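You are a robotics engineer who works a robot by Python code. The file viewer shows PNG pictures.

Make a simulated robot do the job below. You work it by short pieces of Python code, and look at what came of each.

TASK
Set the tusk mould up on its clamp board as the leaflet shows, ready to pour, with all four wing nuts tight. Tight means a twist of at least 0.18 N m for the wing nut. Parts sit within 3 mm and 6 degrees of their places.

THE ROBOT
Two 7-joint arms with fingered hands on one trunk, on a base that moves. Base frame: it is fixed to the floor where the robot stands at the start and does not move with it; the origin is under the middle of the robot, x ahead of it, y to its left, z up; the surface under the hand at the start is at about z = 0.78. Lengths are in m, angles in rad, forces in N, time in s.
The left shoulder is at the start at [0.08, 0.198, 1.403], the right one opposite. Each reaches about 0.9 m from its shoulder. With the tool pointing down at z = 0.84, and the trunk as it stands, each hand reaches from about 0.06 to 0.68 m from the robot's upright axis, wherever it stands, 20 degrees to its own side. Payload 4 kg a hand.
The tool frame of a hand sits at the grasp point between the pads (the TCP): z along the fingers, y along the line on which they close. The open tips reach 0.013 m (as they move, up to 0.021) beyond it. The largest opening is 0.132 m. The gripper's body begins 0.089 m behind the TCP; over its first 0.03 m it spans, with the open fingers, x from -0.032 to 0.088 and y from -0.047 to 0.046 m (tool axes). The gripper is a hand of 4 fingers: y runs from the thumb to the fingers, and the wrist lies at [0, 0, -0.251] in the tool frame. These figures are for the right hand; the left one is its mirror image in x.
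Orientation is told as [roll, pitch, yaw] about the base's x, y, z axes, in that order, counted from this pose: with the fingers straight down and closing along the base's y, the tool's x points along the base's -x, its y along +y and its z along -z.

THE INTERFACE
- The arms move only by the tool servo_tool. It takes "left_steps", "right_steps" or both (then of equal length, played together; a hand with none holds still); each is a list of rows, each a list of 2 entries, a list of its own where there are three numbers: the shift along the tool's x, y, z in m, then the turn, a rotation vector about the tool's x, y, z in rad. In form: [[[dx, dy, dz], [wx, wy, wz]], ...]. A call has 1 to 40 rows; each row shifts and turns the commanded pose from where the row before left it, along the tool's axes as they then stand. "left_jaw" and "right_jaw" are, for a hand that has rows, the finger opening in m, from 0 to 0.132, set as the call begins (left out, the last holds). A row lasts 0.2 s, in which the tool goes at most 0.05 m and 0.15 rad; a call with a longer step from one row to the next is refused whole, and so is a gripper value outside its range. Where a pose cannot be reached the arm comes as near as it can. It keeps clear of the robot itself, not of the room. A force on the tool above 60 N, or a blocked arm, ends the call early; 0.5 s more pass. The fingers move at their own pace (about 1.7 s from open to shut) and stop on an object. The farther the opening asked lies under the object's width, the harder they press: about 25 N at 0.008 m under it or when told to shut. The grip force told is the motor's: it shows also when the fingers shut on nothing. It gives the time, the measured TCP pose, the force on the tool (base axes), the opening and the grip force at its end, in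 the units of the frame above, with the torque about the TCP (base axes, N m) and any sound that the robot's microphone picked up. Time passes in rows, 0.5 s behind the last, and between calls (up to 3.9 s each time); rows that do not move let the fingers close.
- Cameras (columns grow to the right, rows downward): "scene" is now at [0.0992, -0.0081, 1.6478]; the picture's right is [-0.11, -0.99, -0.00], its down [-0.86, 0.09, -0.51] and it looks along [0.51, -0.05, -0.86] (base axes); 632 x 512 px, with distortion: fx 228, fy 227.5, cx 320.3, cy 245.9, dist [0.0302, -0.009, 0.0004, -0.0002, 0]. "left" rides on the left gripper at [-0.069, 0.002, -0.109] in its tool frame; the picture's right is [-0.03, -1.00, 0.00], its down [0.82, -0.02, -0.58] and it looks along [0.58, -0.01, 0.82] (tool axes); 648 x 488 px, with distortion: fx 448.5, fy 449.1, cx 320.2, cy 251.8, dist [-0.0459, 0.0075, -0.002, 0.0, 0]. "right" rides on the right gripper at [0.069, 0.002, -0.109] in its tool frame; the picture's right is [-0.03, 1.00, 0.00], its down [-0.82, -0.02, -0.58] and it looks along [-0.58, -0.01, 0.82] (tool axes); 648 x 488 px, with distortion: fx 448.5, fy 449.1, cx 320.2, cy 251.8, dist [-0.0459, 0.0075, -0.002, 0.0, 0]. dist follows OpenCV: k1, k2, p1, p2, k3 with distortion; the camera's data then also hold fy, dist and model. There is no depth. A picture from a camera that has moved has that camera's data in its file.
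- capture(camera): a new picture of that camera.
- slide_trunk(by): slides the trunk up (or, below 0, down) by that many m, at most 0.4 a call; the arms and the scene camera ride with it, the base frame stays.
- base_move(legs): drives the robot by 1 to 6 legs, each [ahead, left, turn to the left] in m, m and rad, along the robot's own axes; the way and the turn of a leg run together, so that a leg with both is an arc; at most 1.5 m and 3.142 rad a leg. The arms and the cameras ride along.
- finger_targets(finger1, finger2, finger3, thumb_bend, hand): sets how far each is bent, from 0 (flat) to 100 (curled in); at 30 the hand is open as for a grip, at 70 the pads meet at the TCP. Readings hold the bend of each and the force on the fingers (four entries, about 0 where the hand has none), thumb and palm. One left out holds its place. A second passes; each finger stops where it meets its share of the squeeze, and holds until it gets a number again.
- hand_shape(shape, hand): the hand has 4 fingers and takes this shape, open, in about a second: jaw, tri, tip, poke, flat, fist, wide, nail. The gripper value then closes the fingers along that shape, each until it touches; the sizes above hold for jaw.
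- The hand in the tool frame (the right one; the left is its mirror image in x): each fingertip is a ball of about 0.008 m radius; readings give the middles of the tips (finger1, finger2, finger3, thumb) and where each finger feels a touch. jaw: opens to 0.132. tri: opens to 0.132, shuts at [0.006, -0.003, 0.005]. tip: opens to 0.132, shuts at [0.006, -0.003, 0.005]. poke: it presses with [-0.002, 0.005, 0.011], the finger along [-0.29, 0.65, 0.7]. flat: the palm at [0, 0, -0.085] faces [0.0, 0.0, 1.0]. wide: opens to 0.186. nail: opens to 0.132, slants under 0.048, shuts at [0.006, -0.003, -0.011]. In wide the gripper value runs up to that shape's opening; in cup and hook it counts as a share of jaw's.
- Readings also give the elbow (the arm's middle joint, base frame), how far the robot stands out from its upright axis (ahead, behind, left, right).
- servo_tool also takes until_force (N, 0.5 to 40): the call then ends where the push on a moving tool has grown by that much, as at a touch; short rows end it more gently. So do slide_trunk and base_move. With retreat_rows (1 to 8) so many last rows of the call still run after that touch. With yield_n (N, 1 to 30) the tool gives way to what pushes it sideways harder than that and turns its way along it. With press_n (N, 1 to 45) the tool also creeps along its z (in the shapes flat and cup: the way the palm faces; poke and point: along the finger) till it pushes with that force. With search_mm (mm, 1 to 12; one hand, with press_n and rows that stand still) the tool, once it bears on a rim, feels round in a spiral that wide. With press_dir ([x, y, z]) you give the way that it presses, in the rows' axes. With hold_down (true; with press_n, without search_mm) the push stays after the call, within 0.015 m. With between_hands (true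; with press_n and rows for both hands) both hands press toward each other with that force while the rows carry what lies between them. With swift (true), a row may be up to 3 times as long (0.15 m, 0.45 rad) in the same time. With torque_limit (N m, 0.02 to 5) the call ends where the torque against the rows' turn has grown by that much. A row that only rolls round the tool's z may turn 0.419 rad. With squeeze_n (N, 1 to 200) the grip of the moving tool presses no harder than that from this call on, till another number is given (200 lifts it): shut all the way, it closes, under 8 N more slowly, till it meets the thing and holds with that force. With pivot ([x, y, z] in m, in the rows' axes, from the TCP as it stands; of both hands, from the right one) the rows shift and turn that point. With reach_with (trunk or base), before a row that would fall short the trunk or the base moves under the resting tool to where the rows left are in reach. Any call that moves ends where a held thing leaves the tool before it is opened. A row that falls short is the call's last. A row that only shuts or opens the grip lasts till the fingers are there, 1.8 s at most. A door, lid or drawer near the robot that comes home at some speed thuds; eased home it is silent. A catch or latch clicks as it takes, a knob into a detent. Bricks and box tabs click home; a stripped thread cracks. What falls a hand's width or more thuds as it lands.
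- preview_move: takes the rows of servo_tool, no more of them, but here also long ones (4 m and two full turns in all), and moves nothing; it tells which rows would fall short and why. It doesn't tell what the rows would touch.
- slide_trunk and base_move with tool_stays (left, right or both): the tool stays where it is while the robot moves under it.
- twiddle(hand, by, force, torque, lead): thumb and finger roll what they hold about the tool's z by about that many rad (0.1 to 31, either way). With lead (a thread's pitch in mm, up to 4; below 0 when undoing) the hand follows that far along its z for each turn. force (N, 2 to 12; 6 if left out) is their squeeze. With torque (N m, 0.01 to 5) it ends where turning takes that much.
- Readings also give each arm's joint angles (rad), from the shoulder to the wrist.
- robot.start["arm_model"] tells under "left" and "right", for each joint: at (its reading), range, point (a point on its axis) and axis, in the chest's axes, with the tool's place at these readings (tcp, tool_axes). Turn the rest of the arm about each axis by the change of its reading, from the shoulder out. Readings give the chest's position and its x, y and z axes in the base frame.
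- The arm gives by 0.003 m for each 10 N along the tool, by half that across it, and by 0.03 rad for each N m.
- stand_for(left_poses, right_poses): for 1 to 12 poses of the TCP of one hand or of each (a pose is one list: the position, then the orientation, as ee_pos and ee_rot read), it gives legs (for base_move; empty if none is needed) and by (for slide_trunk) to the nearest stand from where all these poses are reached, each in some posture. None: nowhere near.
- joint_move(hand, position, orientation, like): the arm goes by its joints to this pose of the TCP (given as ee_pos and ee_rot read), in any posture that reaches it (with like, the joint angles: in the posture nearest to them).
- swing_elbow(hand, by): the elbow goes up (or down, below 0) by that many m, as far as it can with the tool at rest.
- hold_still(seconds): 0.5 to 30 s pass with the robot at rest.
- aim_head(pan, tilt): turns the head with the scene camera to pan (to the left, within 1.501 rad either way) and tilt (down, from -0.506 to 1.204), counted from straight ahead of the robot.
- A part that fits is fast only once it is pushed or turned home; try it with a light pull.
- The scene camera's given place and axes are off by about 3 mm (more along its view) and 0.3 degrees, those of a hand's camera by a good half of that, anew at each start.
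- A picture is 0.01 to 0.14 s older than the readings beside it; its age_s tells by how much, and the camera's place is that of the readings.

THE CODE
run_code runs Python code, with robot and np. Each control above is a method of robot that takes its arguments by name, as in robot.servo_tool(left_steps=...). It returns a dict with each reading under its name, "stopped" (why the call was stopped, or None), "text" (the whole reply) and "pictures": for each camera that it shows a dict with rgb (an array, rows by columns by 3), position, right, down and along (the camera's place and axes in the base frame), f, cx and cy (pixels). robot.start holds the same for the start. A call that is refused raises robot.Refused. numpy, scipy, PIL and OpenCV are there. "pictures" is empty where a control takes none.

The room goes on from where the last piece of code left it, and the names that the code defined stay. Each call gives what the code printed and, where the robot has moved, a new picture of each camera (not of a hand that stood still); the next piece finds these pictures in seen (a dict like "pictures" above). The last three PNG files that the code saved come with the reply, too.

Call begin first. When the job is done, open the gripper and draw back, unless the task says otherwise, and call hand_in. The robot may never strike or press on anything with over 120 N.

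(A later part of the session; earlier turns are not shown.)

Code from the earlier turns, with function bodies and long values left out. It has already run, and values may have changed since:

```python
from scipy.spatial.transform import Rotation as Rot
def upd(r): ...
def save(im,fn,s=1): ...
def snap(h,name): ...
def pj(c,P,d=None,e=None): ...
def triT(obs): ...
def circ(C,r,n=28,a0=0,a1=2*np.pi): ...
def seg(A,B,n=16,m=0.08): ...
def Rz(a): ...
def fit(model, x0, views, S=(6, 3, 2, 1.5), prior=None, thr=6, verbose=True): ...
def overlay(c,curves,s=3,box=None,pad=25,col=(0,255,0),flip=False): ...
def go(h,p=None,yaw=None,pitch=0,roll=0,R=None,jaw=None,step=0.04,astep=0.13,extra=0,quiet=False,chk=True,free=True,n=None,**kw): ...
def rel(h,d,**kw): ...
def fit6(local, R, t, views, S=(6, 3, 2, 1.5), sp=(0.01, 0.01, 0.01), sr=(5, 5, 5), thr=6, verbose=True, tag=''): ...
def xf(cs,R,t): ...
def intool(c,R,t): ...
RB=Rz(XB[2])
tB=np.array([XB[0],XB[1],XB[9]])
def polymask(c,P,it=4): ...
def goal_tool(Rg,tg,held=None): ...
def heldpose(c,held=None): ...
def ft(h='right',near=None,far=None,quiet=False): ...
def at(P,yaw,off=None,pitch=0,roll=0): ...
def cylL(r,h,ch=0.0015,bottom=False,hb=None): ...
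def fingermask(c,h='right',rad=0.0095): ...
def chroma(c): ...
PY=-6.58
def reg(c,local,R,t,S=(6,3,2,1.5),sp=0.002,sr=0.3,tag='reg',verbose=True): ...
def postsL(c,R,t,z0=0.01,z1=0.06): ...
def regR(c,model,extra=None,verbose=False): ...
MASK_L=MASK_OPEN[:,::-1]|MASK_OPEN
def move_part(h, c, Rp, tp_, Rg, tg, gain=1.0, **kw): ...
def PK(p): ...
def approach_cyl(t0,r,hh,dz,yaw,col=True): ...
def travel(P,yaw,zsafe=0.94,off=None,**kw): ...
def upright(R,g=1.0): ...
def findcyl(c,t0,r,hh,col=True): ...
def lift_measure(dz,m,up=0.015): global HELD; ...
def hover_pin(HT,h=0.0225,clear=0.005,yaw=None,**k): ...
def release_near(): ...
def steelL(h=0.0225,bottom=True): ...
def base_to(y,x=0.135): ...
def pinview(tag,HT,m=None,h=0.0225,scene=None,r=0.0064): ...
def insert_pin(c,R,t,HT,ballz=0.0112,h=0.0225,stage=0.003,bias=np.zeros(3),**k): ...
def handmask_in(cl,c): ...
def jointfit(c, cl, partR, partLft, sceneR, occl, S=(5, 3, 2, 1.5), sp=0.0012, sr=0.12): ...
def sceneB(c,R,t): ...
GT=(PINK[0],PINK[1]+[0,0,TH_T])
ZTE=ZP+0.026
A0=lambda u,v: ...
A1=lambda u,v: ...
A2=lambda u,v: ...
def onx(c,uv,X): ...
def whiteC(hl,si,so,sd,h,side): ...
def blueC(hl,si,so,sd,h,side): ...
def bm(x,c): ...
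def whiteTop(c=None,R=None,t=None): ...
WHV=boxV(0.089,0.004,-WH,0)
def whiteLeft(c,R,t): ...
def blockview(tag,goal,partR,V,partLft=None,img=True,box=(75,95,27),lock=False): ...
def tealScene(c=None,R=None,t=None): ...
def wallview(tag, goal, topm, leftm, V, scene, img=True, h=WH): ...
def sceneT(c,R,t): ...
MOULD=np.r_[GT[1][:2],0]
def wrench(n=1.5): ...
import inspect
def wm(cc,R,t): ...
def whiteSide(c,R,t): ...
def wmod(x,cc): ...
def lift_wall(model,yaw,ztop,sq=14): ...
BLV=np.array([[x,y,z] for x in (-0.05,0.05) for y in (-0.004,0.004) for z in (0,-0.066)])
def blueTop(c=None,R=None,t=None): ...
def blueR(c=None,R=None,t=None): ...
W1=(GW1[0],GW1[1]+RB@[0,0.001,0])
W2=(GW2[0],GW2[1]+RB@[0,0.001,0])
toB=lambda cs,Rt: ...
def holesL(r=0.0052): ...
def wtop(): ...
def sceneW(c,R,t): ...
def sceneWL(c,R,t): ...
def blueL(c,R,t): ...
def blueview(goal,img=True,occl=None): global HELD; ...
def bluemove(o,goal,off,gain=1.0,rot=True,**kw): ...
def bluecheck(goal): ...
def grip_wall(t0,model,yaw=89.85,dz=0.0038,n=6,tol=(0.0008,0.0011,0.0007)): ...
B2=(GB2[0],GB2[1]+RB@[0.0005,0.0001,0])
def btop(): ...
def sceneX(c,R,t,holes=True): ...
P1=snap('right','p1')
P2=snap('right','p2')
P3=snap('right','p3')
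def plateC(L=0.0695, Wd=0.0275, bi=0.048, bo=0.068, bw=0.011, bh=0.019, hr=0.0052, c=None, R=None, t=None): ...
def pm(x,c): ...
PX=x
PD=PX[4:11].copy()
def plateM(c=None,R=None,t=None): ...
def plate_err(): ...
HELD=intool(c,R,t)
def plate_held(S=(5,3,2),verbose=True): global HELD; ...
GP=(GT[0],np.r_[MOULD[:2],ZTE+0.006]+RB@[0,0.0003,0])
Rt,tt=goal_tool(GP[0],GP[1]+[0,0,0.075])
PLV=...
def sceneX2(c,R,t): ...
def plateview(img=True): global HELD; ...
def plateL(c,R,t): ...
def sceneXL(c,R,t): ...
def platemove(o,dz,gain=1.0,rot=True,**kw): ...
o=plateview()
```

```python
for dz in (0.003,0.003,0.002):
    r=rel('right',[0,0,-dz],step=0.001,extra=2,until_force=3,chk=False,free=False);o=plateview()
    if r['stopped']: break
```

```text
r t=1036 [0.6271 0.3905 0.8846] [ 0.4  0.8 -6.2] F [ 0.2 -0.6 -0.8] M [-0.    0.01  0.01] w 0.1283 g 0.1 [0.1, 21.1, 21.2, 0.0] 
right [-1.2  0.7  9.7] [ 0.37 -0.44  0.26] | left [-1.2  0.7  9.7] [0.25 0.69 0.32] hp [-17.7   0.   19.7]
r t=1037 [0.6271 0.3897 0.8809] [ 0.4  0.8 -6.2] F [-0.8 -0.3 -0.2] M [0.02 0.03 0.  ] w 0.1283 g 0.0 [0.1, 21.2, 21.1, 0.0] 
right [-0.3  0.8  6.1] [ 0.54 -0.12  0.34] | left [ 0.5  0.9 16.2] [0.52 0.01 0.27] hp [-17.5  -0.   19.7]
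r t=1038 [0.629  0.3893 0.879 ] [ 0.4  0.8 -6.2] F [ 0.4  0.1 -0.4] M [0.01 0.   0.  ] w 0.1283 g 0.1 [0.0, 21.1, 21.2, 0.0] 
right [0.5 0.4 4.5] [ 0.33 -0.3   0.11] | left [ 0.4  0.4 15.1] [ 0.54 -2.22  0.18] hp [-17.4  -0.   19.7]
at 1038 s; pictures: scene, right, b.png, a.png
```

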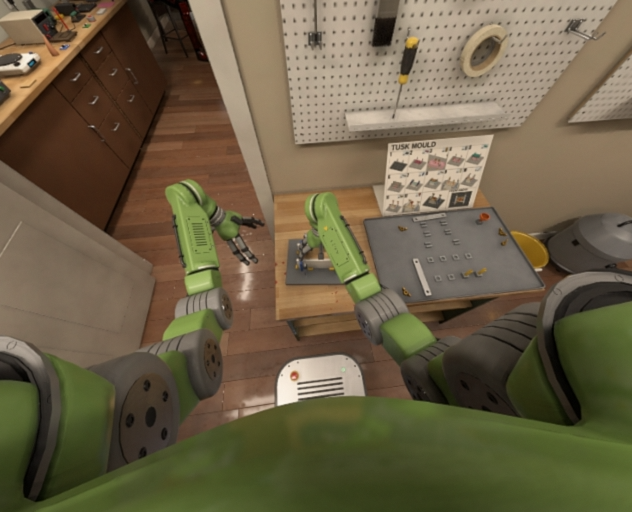

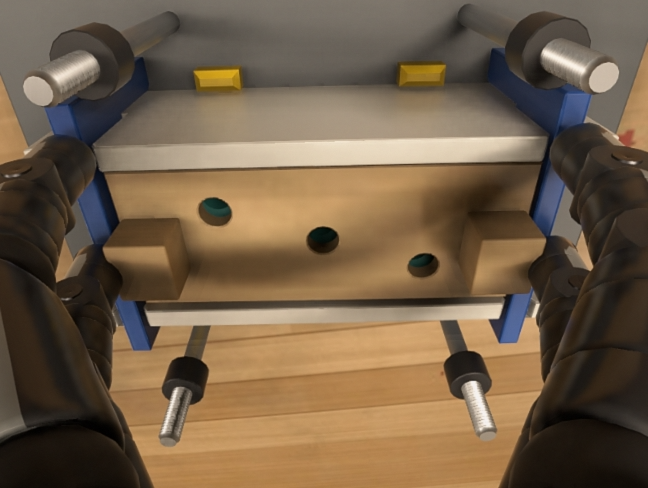

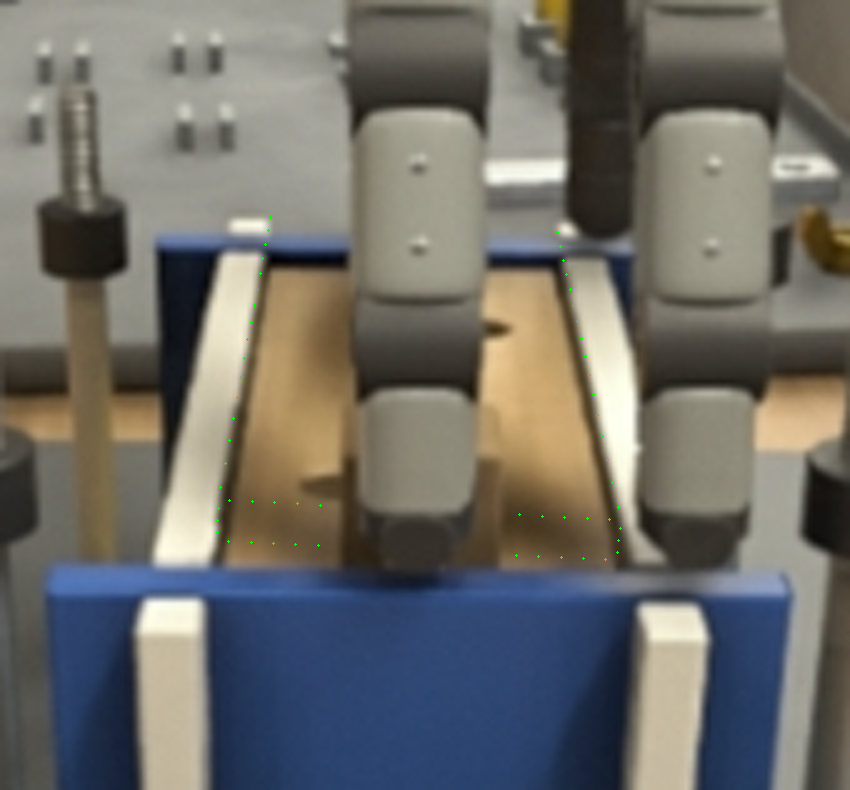

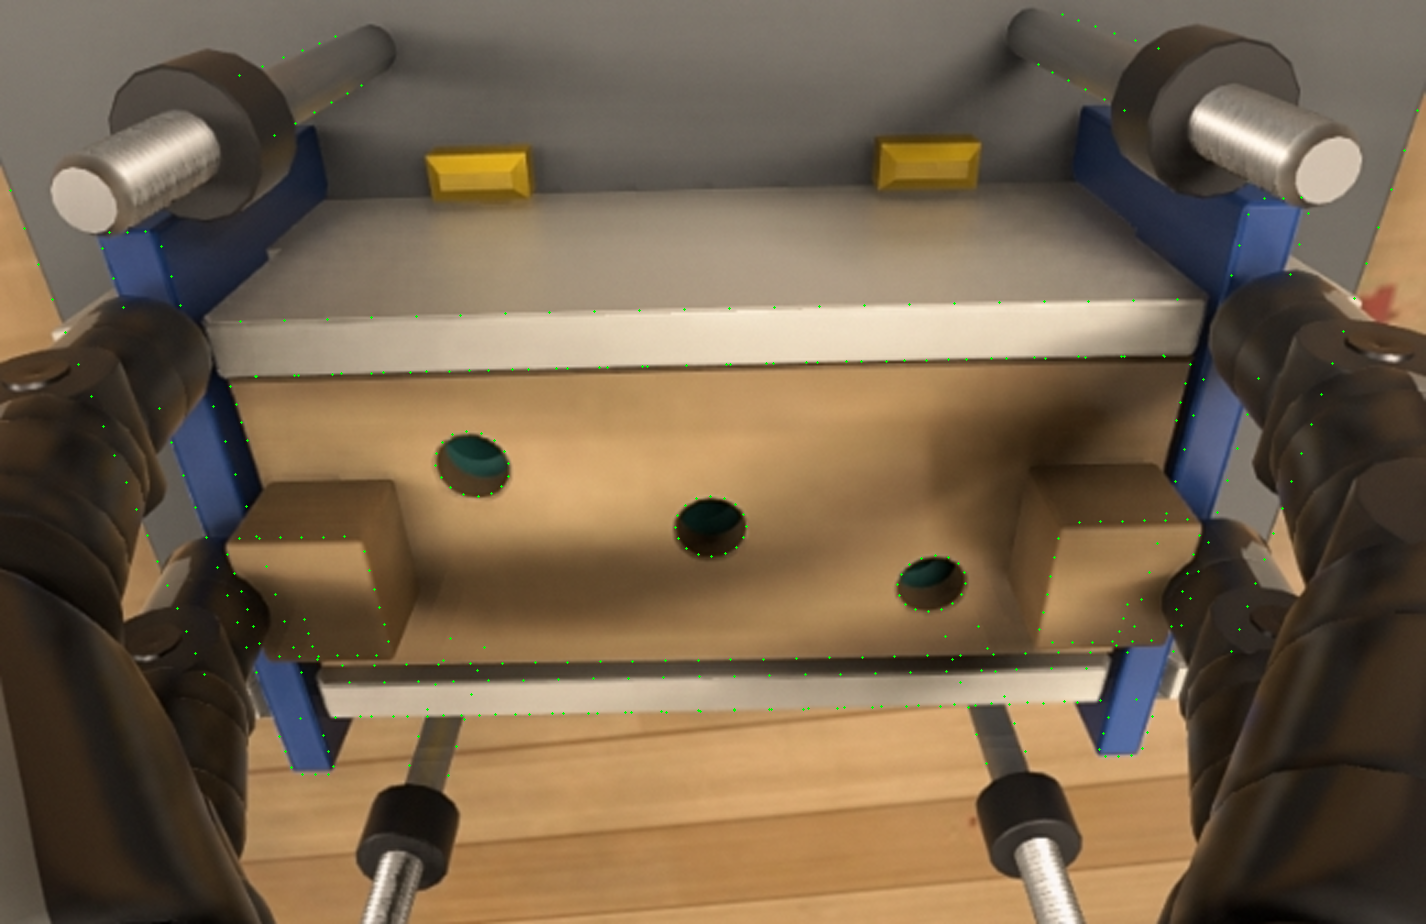

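```python
r=rel('right',[0,0,-0.003],step=0.001,extra=2,until_force=3,chk=False,free=False);o=plateview(False)
go('right',jaw=0.146,extra=5,free=False)
rel('right',[0,0,0.035],step=0.008,extra=1,until_force=4)
c=snap('right','pl');c=regR(c,sceneX2,extra=polymask(c,PLV@GP[0].T+GP[1],3));c['mask']=fingermask(c)|polymask(c,WHV@W2[0].T+W2[1],2)
R,t=fit6(plateM,*GP,[c],S=(4,2),sp=(0.001,0.001,0.002),sr=(2,2,2),thr=4);print(RB.T@(t-GP[1])*1000)
save(overlay(c,xf(plateM(),*GP),2.5,box=[50,0,600,350]),'a.png')
cl=snap('left','L1');save(cl['rgb'][80:380,180:460][::-1,::-1],'b.png',3.5)
```

```text
r t=1039 [0.6291 0.3893 0.8769] [ 0.4  0.8 -6.2] F [-0.2 -0.4 -1.3] M [-0.02 -0.01  0.02] w 0.1283 g 0.1 [0.0, 21.2, 21.2, 0.1] 
right [0.5 0.1 2.4] [0.25 1.04 0.05] | left [ 0.8  0.2 13.8] [0.26 1.   0.21] hp [-18.2   0.1  20. ]
r t=1044 [0.6291 0.3893 0.877 ] [ 0.4  0.8 -6.2] F [0.7 0.4 0.5] M [-0.03  0.01 -0.03] w 0.1443 g 0.0 [0.0, 0.1, 0.0, 0.1] 
r t=1045 [0.6271 0.3891 0.911 ] [ 0.4  0.7 -6.1] F [ 0.5 -0.8  0.8] M [ 0.04 -0.    0.03] w 0.1444 g 0.0 [0.0, 0.1, 0.0, 0.0] 
 t [0.6464 0.3878 0.8558] rpy [ 0.19  0.42 83.44] n 129 inl 120 med 0.17
[0.5736 0.07   1.3966]
at 1045 s; pictures: scene, right, a.png, b.png
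```

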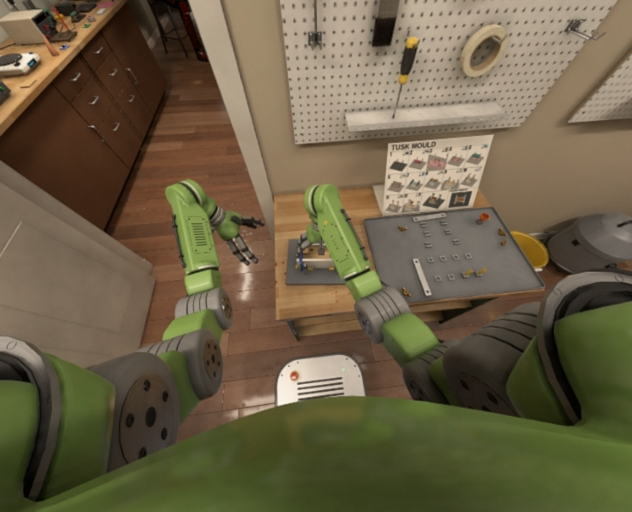

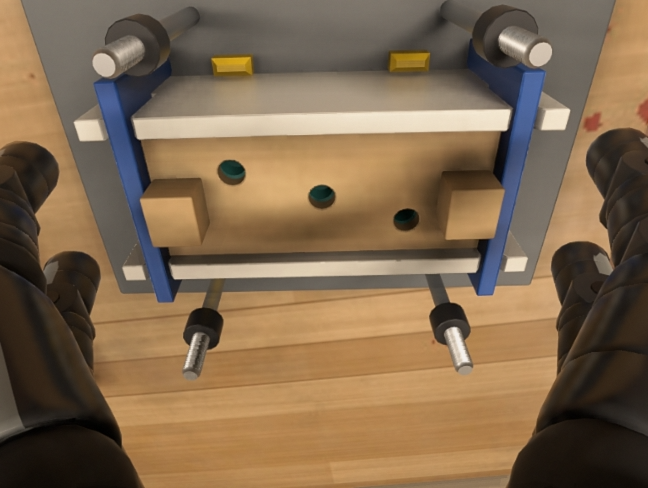

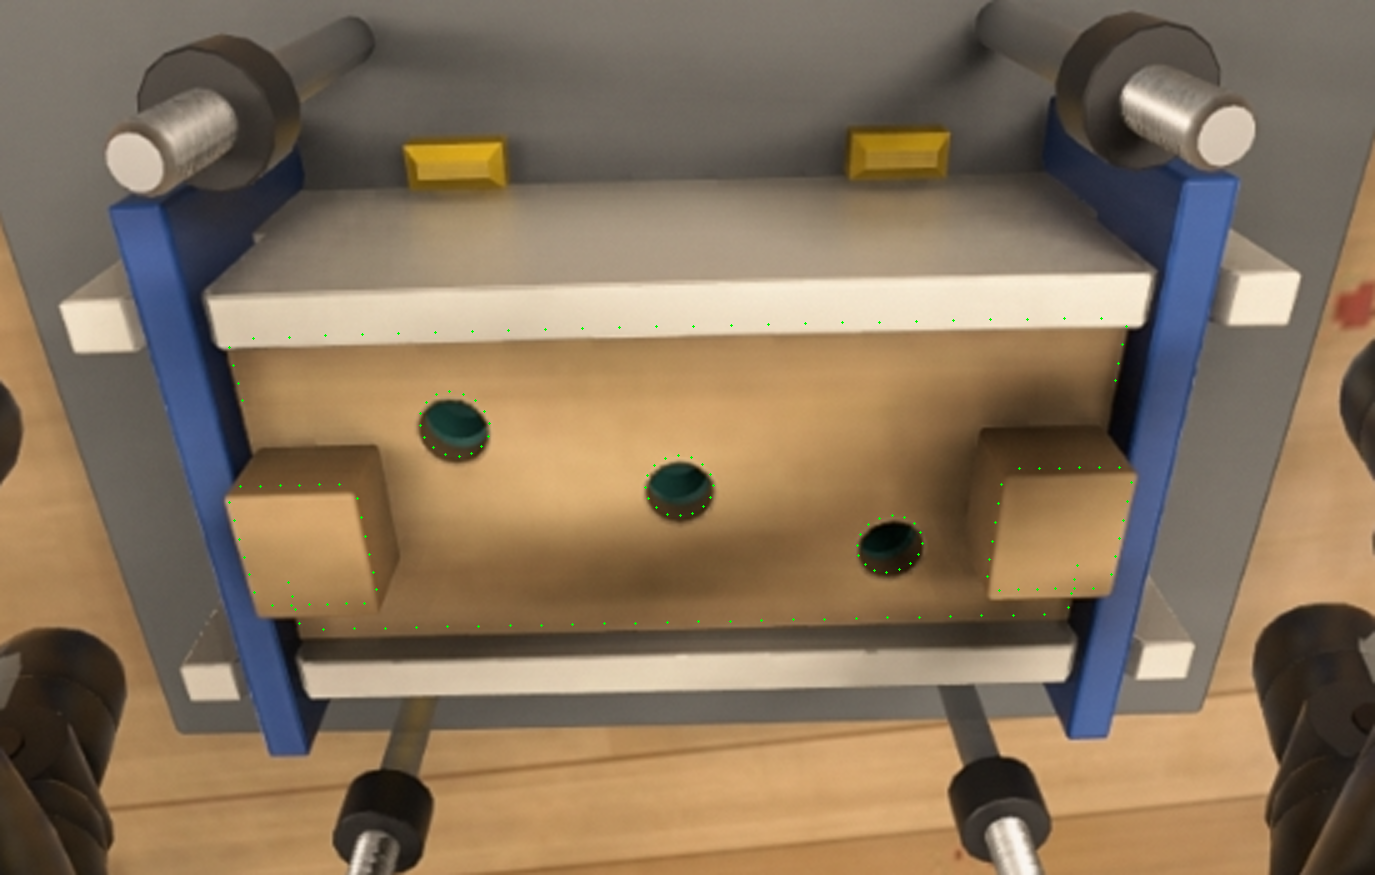

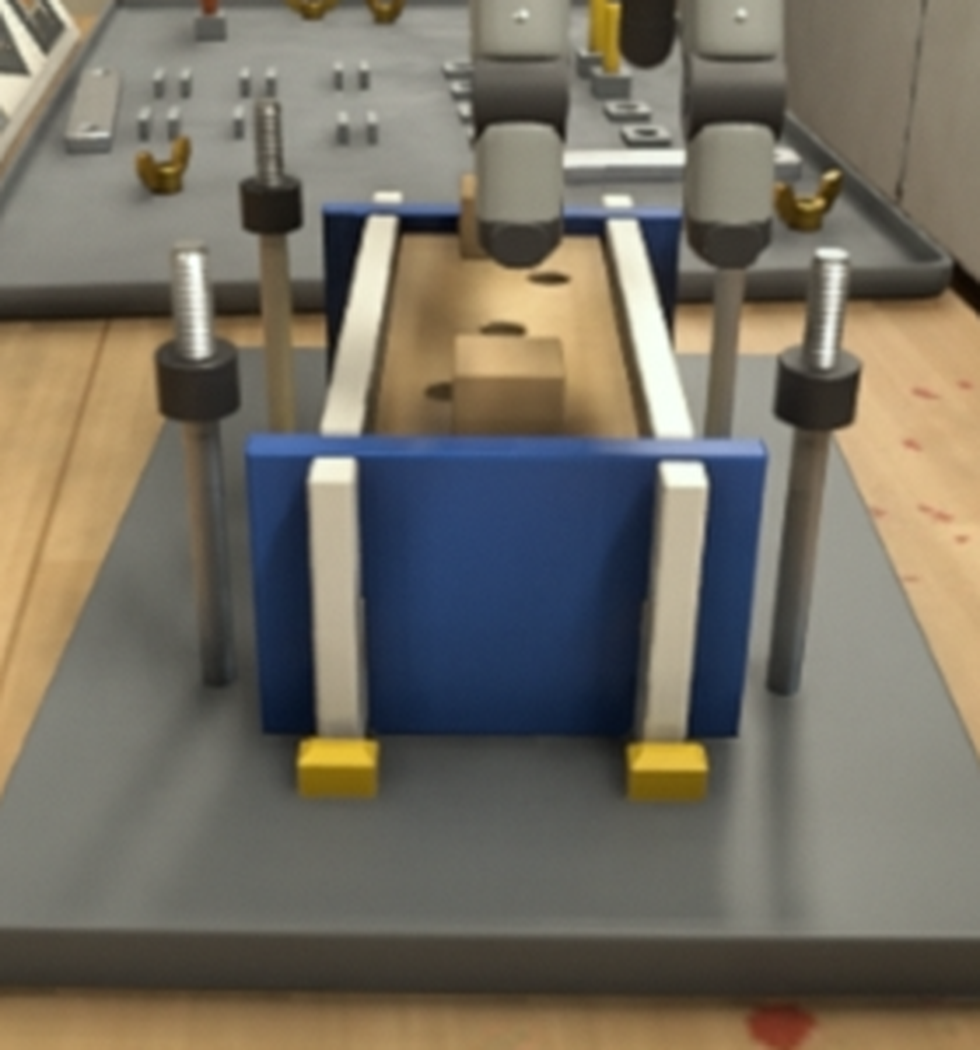

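```python
PLP=(R,t)
rel('right',[0,0,0.05],step=0.02,quiet=True)
r=upd(robot.hand_shape(shape='jaw',hand='right'))
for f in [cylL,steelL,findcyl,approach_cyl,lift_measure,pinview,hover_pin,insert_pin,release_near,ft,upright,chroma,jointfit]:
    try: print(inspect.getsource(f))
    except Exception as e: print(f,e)
print(PK)
```

```text
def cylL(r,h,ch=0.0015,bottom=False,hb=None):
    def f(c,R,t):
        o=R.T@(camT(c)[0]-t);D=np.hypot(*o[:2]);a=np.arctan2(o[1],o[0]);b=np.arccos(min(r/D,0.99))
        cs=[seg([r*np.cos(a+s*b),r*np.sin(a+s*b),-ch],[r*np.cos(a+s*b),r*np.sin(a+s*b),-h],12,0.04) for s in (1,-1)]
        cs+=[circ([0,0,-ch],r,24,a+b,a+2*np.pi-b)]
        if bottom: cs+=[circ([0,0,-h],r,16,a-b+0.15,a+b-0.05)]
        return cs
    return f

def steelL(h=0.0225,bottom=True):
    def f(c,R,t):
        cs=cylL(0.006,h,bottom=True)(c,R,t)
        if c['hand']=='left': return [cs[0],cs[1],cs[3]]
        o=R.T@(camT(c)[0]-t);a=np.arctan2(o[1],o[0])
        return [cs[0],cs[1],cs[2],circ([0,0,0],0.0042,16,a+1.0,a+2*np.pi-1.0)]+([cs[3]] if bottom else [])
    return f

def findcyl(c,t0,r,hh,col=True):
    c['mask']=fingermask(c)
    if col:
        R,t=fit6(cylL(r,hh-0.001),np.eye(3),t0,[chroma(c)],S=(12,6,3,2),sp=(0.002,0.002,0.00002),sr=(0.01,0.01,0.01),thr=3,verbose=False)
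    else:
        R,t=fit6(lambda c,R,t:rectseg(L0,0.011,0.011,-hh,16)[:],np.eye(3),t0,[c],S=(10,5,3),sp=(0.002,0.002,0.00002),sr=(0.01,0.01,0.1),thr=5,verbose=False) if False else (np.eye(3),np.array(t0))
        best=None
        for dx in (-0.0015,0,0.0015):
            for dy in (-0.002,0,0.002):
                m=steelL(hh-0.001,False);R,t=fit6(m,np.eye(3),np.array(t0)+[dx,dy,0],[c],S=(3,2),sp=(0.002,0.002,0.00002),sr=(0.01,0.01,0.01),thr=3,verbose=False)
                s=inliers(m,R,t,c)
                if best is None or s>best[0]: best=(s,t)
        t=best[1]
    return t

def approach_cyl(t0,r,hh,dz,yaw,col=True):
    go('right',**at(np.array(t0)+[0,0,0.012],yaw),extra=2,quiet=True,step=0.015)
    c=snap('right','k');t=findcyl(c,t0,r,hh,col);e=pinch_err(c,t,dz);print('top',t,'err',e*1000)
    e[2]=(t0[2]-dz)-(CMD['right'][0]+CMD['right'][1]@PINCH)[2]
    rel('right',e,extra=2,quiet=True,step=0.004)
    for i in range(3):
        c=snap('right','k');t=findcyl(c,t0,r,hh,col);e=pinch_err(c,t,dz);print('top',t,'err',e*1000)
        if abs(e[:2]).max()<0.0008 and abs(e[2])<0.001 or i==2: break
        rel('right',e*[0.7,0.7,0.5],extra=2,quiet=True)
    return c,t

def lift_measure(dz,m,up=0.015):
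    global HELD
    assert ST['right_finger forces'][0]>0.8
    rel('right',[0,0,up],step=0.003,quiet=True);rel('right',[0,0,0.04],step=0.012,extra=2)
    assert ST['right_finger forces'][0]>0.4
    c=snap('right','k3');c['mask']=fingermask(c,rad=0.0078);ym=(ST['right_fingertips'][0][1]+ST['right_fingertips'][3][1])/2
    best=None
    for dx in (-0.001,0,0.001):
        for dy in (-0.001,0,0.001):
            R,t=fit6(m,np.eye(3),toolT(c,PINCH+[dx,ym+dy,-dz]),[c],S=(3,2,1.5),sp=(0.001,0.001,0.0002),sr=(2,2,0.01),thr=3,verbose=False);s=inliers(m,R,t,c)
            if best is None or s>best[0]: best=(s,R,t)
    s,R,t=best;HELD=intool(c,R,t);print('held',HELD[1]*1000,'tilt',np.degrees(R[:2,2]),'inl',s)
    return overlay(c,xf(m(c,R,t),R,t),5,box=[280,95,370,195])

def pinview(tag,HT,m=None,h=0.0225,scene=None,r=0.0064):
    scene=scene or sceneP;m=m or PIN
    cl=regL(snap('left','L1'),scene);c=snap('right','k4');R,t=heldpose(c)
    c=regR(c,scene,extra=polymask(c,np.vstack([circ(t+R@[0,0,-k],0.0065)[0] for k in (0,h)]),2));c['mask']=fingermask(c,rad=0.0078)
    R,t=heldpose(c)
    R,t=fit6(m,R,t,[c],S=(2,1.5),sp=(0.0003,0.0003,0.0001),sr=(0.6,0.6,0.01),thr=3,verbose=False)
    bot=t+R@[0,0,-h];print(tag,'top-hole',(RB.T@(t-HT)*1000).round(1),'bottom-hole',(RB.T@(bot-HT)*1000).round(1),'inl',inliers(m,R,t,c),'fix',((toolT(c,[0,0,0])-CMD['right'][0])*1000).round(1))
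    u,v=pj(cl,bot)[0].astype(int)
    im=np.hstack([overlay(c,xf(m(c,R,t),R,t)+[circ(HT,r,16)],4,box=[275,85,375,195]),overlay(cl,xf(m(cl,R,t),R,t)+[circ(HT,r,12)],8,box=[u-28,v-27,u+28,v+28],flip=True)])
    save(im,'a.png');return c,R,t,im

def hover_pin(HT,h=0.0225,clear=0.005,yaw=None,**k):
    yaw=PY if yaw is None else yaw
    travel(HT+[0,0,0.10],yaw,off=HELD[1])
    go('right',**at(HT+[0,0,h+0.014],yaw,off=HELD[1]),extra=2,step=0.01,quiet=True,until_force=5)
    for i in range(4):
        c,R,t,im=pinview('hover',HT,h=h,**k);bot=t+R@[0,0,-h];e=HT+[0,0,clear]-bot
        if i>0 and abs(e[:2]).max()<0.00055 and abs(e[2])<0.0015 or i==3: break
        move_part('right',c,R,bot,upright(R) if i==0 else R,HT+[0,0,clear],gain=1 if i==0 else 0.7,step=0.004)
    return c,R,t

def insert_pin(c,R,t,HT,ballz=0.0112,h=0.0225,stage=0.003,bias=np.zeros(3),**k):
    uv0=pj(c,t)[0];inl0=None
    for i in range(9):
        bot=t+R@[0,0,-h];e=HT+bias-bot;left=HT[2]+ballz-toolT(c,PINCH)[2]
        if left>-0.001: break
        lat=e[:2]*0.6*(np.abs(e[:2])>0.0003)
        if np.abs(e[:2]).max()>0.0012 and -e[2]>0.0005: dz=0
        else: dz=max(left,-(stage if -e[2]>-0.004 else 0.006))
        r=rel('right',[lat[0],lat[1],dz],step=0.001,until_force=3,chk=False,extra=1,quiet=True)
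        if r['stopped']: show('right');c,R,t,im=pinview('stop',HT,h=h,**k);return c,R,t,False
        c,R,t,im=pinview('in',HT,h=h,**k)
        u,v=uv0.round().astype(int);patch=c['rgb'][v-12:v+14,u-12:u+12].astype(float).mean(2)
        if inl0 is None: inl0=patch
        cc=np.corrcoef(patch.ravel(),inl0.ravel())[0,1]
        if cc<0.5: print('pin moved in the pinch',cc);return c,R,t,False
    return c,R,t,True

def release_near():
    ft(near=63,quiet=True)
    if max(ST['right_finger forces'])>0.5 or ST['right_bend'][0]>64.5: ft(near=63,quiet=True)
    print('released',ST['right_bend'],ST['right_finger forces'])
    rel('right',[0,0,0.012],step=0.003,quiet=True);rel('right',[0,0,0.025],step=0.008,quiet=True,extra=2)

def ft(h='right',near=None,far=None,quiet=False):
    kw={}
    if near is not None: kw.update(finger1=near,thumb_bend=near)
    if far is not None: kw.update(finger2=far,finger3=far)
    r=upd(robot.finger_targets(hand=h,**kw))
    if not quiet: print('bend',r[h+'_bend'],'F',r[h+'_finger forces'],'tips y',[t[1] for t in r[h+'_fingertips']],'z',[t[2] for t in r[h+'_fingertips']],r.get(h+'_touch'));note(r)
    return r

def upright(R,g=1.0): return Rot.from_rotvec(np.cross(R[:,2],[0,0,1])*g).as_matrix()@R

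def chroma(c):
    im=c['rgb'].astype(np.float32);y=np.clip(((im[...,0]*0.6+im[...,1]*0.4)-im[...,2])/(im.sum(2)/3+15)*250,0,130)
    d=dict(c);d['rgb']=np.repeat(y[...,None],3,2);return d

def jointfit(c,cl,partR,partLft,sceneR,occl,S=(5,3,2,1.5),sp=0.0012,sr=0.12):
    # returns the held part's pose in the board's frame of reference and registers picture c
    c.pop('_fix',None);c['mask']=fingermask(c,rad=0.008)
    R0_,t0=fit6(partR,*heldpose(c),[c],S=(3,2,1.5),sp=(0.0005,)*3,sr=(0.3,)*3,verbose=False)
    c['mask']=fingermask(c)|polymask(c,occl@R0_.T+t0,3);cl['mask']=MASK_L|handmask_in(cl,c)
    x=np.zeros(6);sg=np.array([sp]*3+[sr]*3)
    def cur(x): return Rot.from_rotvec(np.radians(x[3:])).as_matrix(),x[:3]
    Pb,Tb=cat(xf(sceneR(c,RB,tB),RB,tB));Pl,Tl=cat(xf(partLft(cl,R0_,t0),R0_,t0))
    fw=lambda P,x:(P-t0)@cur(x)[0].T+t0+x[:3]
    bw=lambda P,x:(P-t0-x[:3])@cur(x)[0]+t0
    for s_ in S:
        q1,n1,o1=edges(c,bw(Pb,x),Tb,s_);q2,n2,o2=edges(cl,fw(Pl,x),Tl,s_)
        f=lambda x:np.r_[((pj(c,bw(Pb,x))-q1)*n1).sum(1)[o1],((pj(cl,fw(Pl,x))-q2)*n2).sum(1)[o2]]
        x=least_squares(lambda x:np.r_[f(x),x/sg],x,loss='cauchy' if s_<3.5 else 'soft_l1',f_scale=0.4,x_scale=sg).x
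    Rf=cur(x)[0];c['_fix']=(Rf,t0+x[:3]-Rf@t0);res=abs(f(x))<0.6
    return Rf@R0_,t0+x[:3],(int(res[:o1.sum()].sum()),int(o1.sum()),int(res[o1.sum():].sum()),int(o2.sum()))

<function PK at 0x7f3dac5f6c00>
at 1047 s; pictures: scene, right
```

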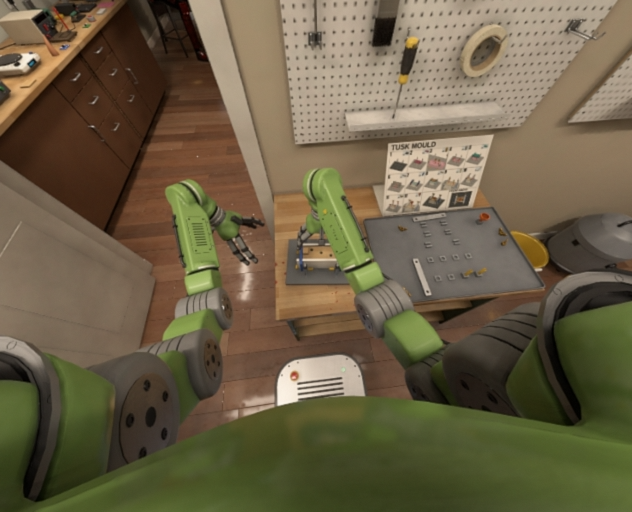

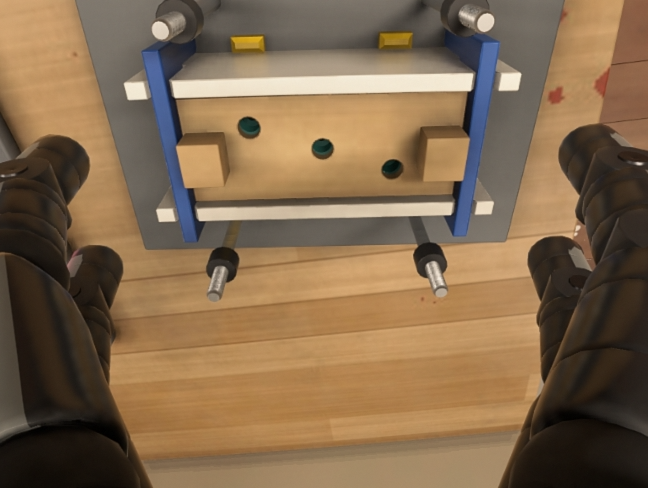

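```python
def tubeC(c,top,r,ri,h,ax=(0,0)):
    R=Rot.from_rotvec([-ax[1],ax[0],0]).as_matrix();cs=cylL(r,h,ch=0.001)(c,R,np.array(top))+[circ([0,0,0],ri,16)]
    return xf(cs,R,np.array(top))
def tm(x,c):
    k={'p1':0,'p2':1,'p3':2}[c['name']];d=np.zeros(3) if k==1 else np.r_[PX[11+2*(k//2):13+2*(k//2)],0]
    return tubeC(c,x[[0,1,4]]+d,x[5],x[6],0.028,x[7:9])+tubeC(c,x[[2,3,4]]+d,x[5],x[6],0.028,x[9:11])
x=fit(tm,[0.5211,-0.1515,0.521,-0.2035,0.8344,0.0047,0.0025,0,0,0,0],[P1,P2,P3],S=(6,4,2,1.5),prior=[.002]*5+[.001,.001]+[0.02]*4,thr=4);TX=x
ims=[overlay(c,tm(x,c),5,pad=22) for c in (P1,P2,P3)];H=max(i.shape[0] for i in ims)
save(np.hstack([np.pad(i,((0,H-i.shape[0]),(0,0),(0,0))) for i in ims]),'a.png',0.8)
print(triT([(P2,(944/2,338/2)),(P3,(606/2,445/2))]))
```

```text
fit [ 0.5218 -0.152   0.5218 -0.2038  0.8344  0.0048  0.0028  0.003   0.0168  0.0071  0.012 ] n 357 of 384 med 0.21
(array([ 0.5116, -0.1945,  0.7973]), [[-0.3, -0.3], [-0.1, 0.4]])
at 1047 s; pictures: a.png
```

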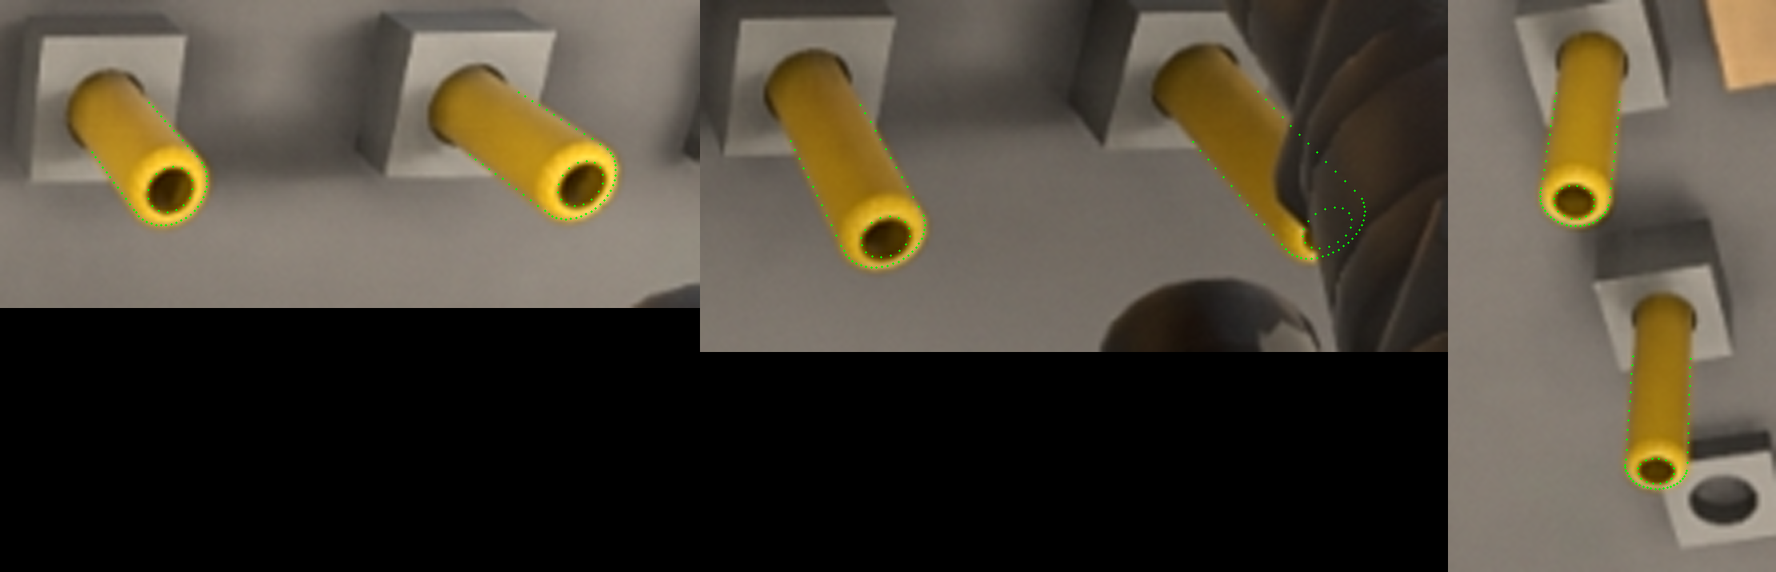

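```python
go('right',[0.62,0.30,0.98],0,jaw=0.024,quiet=True)
base_to(0.19)
TUBE1=np.array([0.5218,-0.152,0.8344]);TUBE2=np.array([0.5218,-0.2038,0.8344])
travel(TUBE1+[0,0,0.03],0,zsafe=0.95)
c,t=approach_cyl(TUBE1,0.0049,0.03,0.0055,0)
save(overlay(c,xf(cylL(0.0049,0.03)(c,np.eye(3),t),np.eye(3),t),4,box=[230,60,420,230]),'a.png')
```

```text
base (array([0.1281, 0.1781]), np.float64(0.020900255399490225))  [0.673  0.6164 0.9301]
top [ 0.5228 -0.1527  0.8344] err [  0.1694   0.0754 -18.7559]
top [ 0.5203 -0.1525  0.8344] err [0.1491 1.6675 1.0662]
top [ 0.5221 -0.152   0.8344] err [ 1.4769 -0.3142 -1.1981]
top [ 0.5212 -0.1513  0.8344] err [-0.2599  0.1208  0.7513]
at 1061 s; pictures: scene, right, a.png
```

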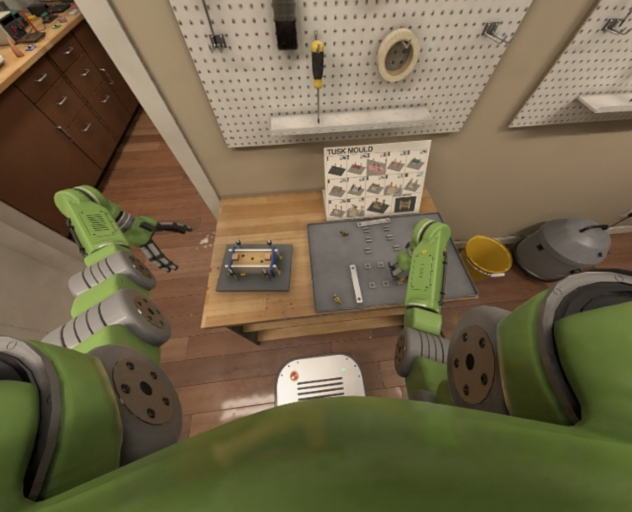

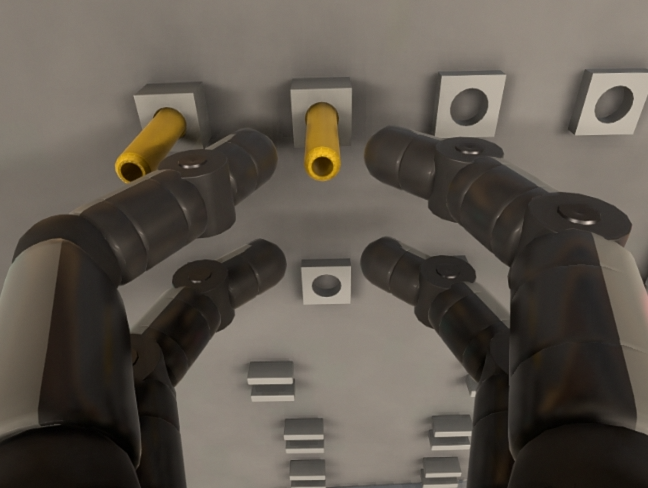

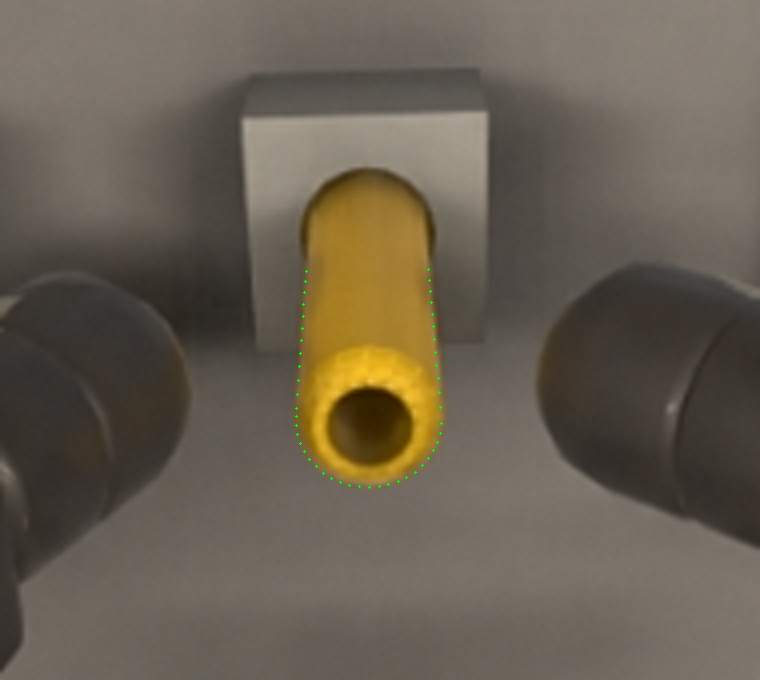

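```python
def TUBE(c,R,t):
    cs=cylL(0.0048,0.0485,ch=0.0015,bottom=True)(c,R,t)
    if c['hand']=='left': return [cs[0],cs[1]]
    return cs+[circ([0,0,0],0.0028,16)]
r=go('right',jaw=0.006,extra=6,squeeze_n=5,free=False);print(r['right_fingertips'])
ft(far=60)
c=snap('right','k');save(c['rgb'][60:230,230:420],'b.png',4)
im=lift_measure(0.0062,TUBE,up=0.018);save(im,'a.png',1.5)
```

```text
r t=1064 [ 0.5397 -0.1517  0.8363] [ 0.1 -0.2 -0.3] F [-0.9 -0.3 -0.4] M [-0.02 -0.01  0.02] w 0.0067 g 3.1 [4.1, 0.0, 0.1, 4.3] 
[[0.0176, 0.0105, 0.0051], [-0.0187, 0.0057, 0.0027], [-0.0181, -0.0073, 0.0036], [0.0186, -0.0108, 0.0048]]
bend [68.0, 69.0, 68.0, 68.0] F [3.1, 0.0, 0.0, 0.0, 3.2, 0.0] tips y [0.0115, 0.0108, -0.0119, -0.0108] z [0.0046, 0.003, 0.0036, 0.0048] [[0.0165, 0.0048, 0.0054], None, None, [0.0178, -0.0051, 0.0044]]
r t=1068 [ 0.5401 -0.151   0.8936] [ 0.1 -0.2 -0.3] F [ 0.5 -0.8  0.8] M [-0.01  0.03  0.02] w 0.0068 g 3.0 [3.2, 0.0, 0.0, 3.2] 
held [17.7067 -0.1012  0.7744] tilt [ 1.1244 -0.8352] inl 56
at 1068 s; pictures: scene, right, b.png, a.png
```

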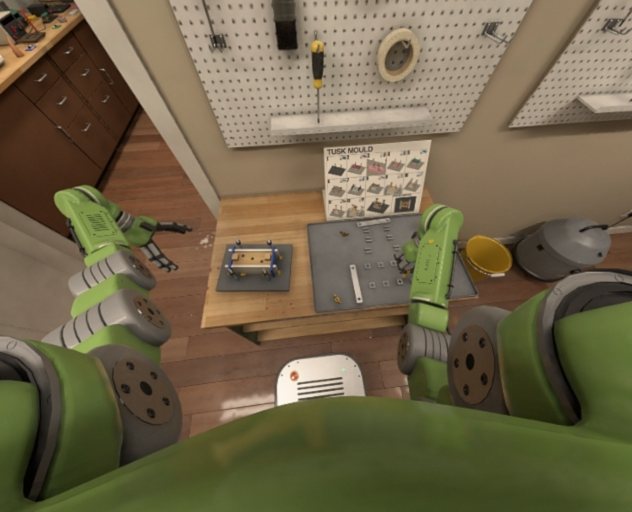

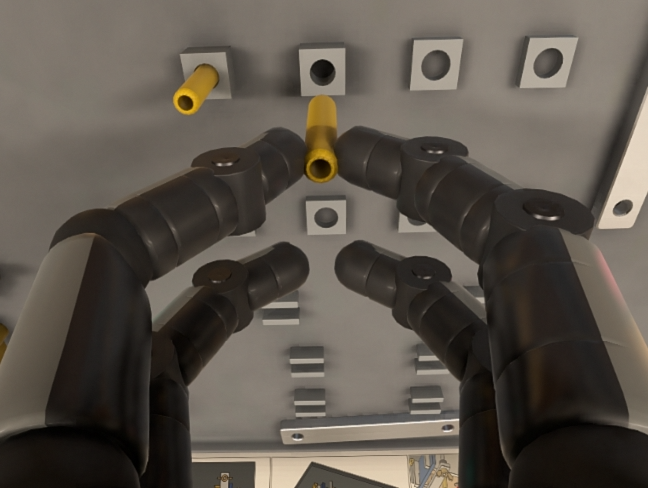

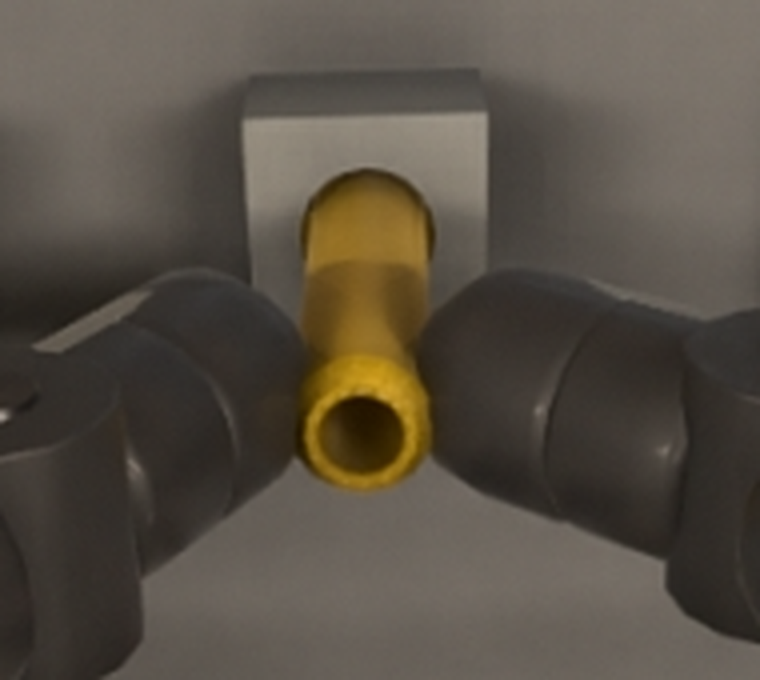

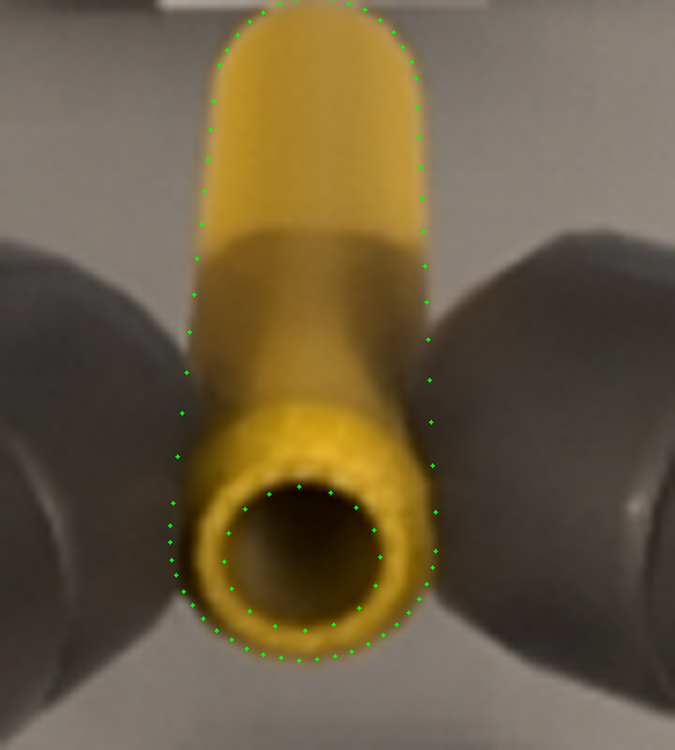

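```python
PLP=(Rz(83.44),np.array([0.6464,0.3878,0.8556]))
def plateS():
    L,Wd,bi,bo,bw,bh,hr=PD;cs=[]
    for s in (1,-1):
        C=[[s*bi,bw,bh],[s*bo,bw,bh],[s*bo,-bw,bh],[s*bi,-bw,bh]];cs+=[seg(C[i],C[(i+1)%4],6,0.12) for i in range(4)]
    return cs+[circ([s*0.036,-s*0.012,0],hr,24) for s in (1,0,-1)]
def sceneY(c,R,t): return sceneX2(c,R,t)+toB(plateS(),PLP)
VH=[PLP[1]+PLP[0]@[s*0.036,-s*0.012,0] for s in (-1,1)];print(VH)
TH_=0.050
def tubeview(HT,img=True,m=None,h=None,r=0.0049,lm=None):
    global HELD
    m=m or TUBE;h=h or TH_
    c=snap('right','k4');R,t=heldpose(c);V=lambda R,t:np.vstack([circ([0,0,-k],r+0.0005)[0]@R.T+t for k in (0,h)])
    c['mask']=fingermask(c,rad=0.0078)
    R,t=fit6(m,R,t,[c],S=(3,2,1.5),sp=(0.0004,0.0004,0.0001),sr=(1,1,0.01),thr=3,verbose=False);hp=intool(c,R,t)
    c=regR(c,sceneY,extra=polymask(c,V(R,t),2));c['mask']=fingermask(c,rad=0.0078);R,t=heldpose(c,hp)
    cl=snap('left','L1');cl['mask']=MASK_L|polymask(cl,V(R,t),2)|handmask_in(cl,c);reg(cl,sceneXL,RB,tB,S=(8,4,2,1.5),sp=0.003,sr=0.4,verbose=False)
    cl['mask']=MASK_L|handmask_in(cl,c)|polymask(cl,BLV@B2[0].T+B2[1],1)
    R2,t2=fit6(m,R,t,[c,chroma(cl)],S=(3,2,1.5),sp=(0.0004,0.0004,0.0002),sr=(1,1,0.01),thr=3,verbose=False)
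    f=lambda p:(RB.T@p*1000).round(1)
    print('right: top',f(t-HT),'bot',f(t+R@[0,0,-h]-HT),'| both: top',f(t2-HT),'bot',f(t2+R2@[0,0,-h]-HT),'hp',(hp[1]*1000).round(1));HELD=hp
    if img:
        u,v=pj(cl,t+R@[0,0,-h*0.7])[0].astype(int)
        save(np.hstack([overlay(c,xf(m(c,R2,t2),R2,t2)+[circ(HT,0.0056,16)],5,box=[260,55,390,195]),overlay(cl,xf(TUBE({**cl,'hand':'right'},R2,t2) if m is TUBE else m(cl,R2,t2),R2,t2)+[circ(HT,0.0056,12)],7,box=[u-40,v-50,u+40,v+50],flip=True)]),'a.png')
    return c,R2,t2
go('right',[0.60,-0.03,0.98],PY,step=0.02,quiet=True)
base_to(0.44)
HT=VH[0]
travel(HT+[0,0,0.12],PY,zsafe=0.97,off=HELD[1],step=0.02)
go('right',**at(HT+[0,0,TH_+0.018],PY,off=HELD[1]),extra=2,step=0.01,until_force=4)
c,R,t=tubeview(HT)
```

```text
[array([0.6304, 0.3534, 0.8556]), array([0.6624, 0.4222, 0.8556])]
base (array([0.1382, 0.4422]), np.float64(-0.3801702011920864))  [0.6748 0.6111 0.9301]
r t=1081 [0.6467 0.3511 0.9252] [ 0.  -0.2 -6.9] F [-0.2 -0.4  0.6] M [-0.01  0.03  0.01] w 0.0067 g 3.3 [3.1, 0.1, 0.1, 3.1] 
right: top [ 0.2  1.8 68.1] bot [-0.6  2.1 18.1] | both: top [ 0.3  1.8 68. ] bot [-0.5  2.1 18.1] hp [17.7 -0.1  0.8]
at 1081 s; pictures: scene, right, left, a.png
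```

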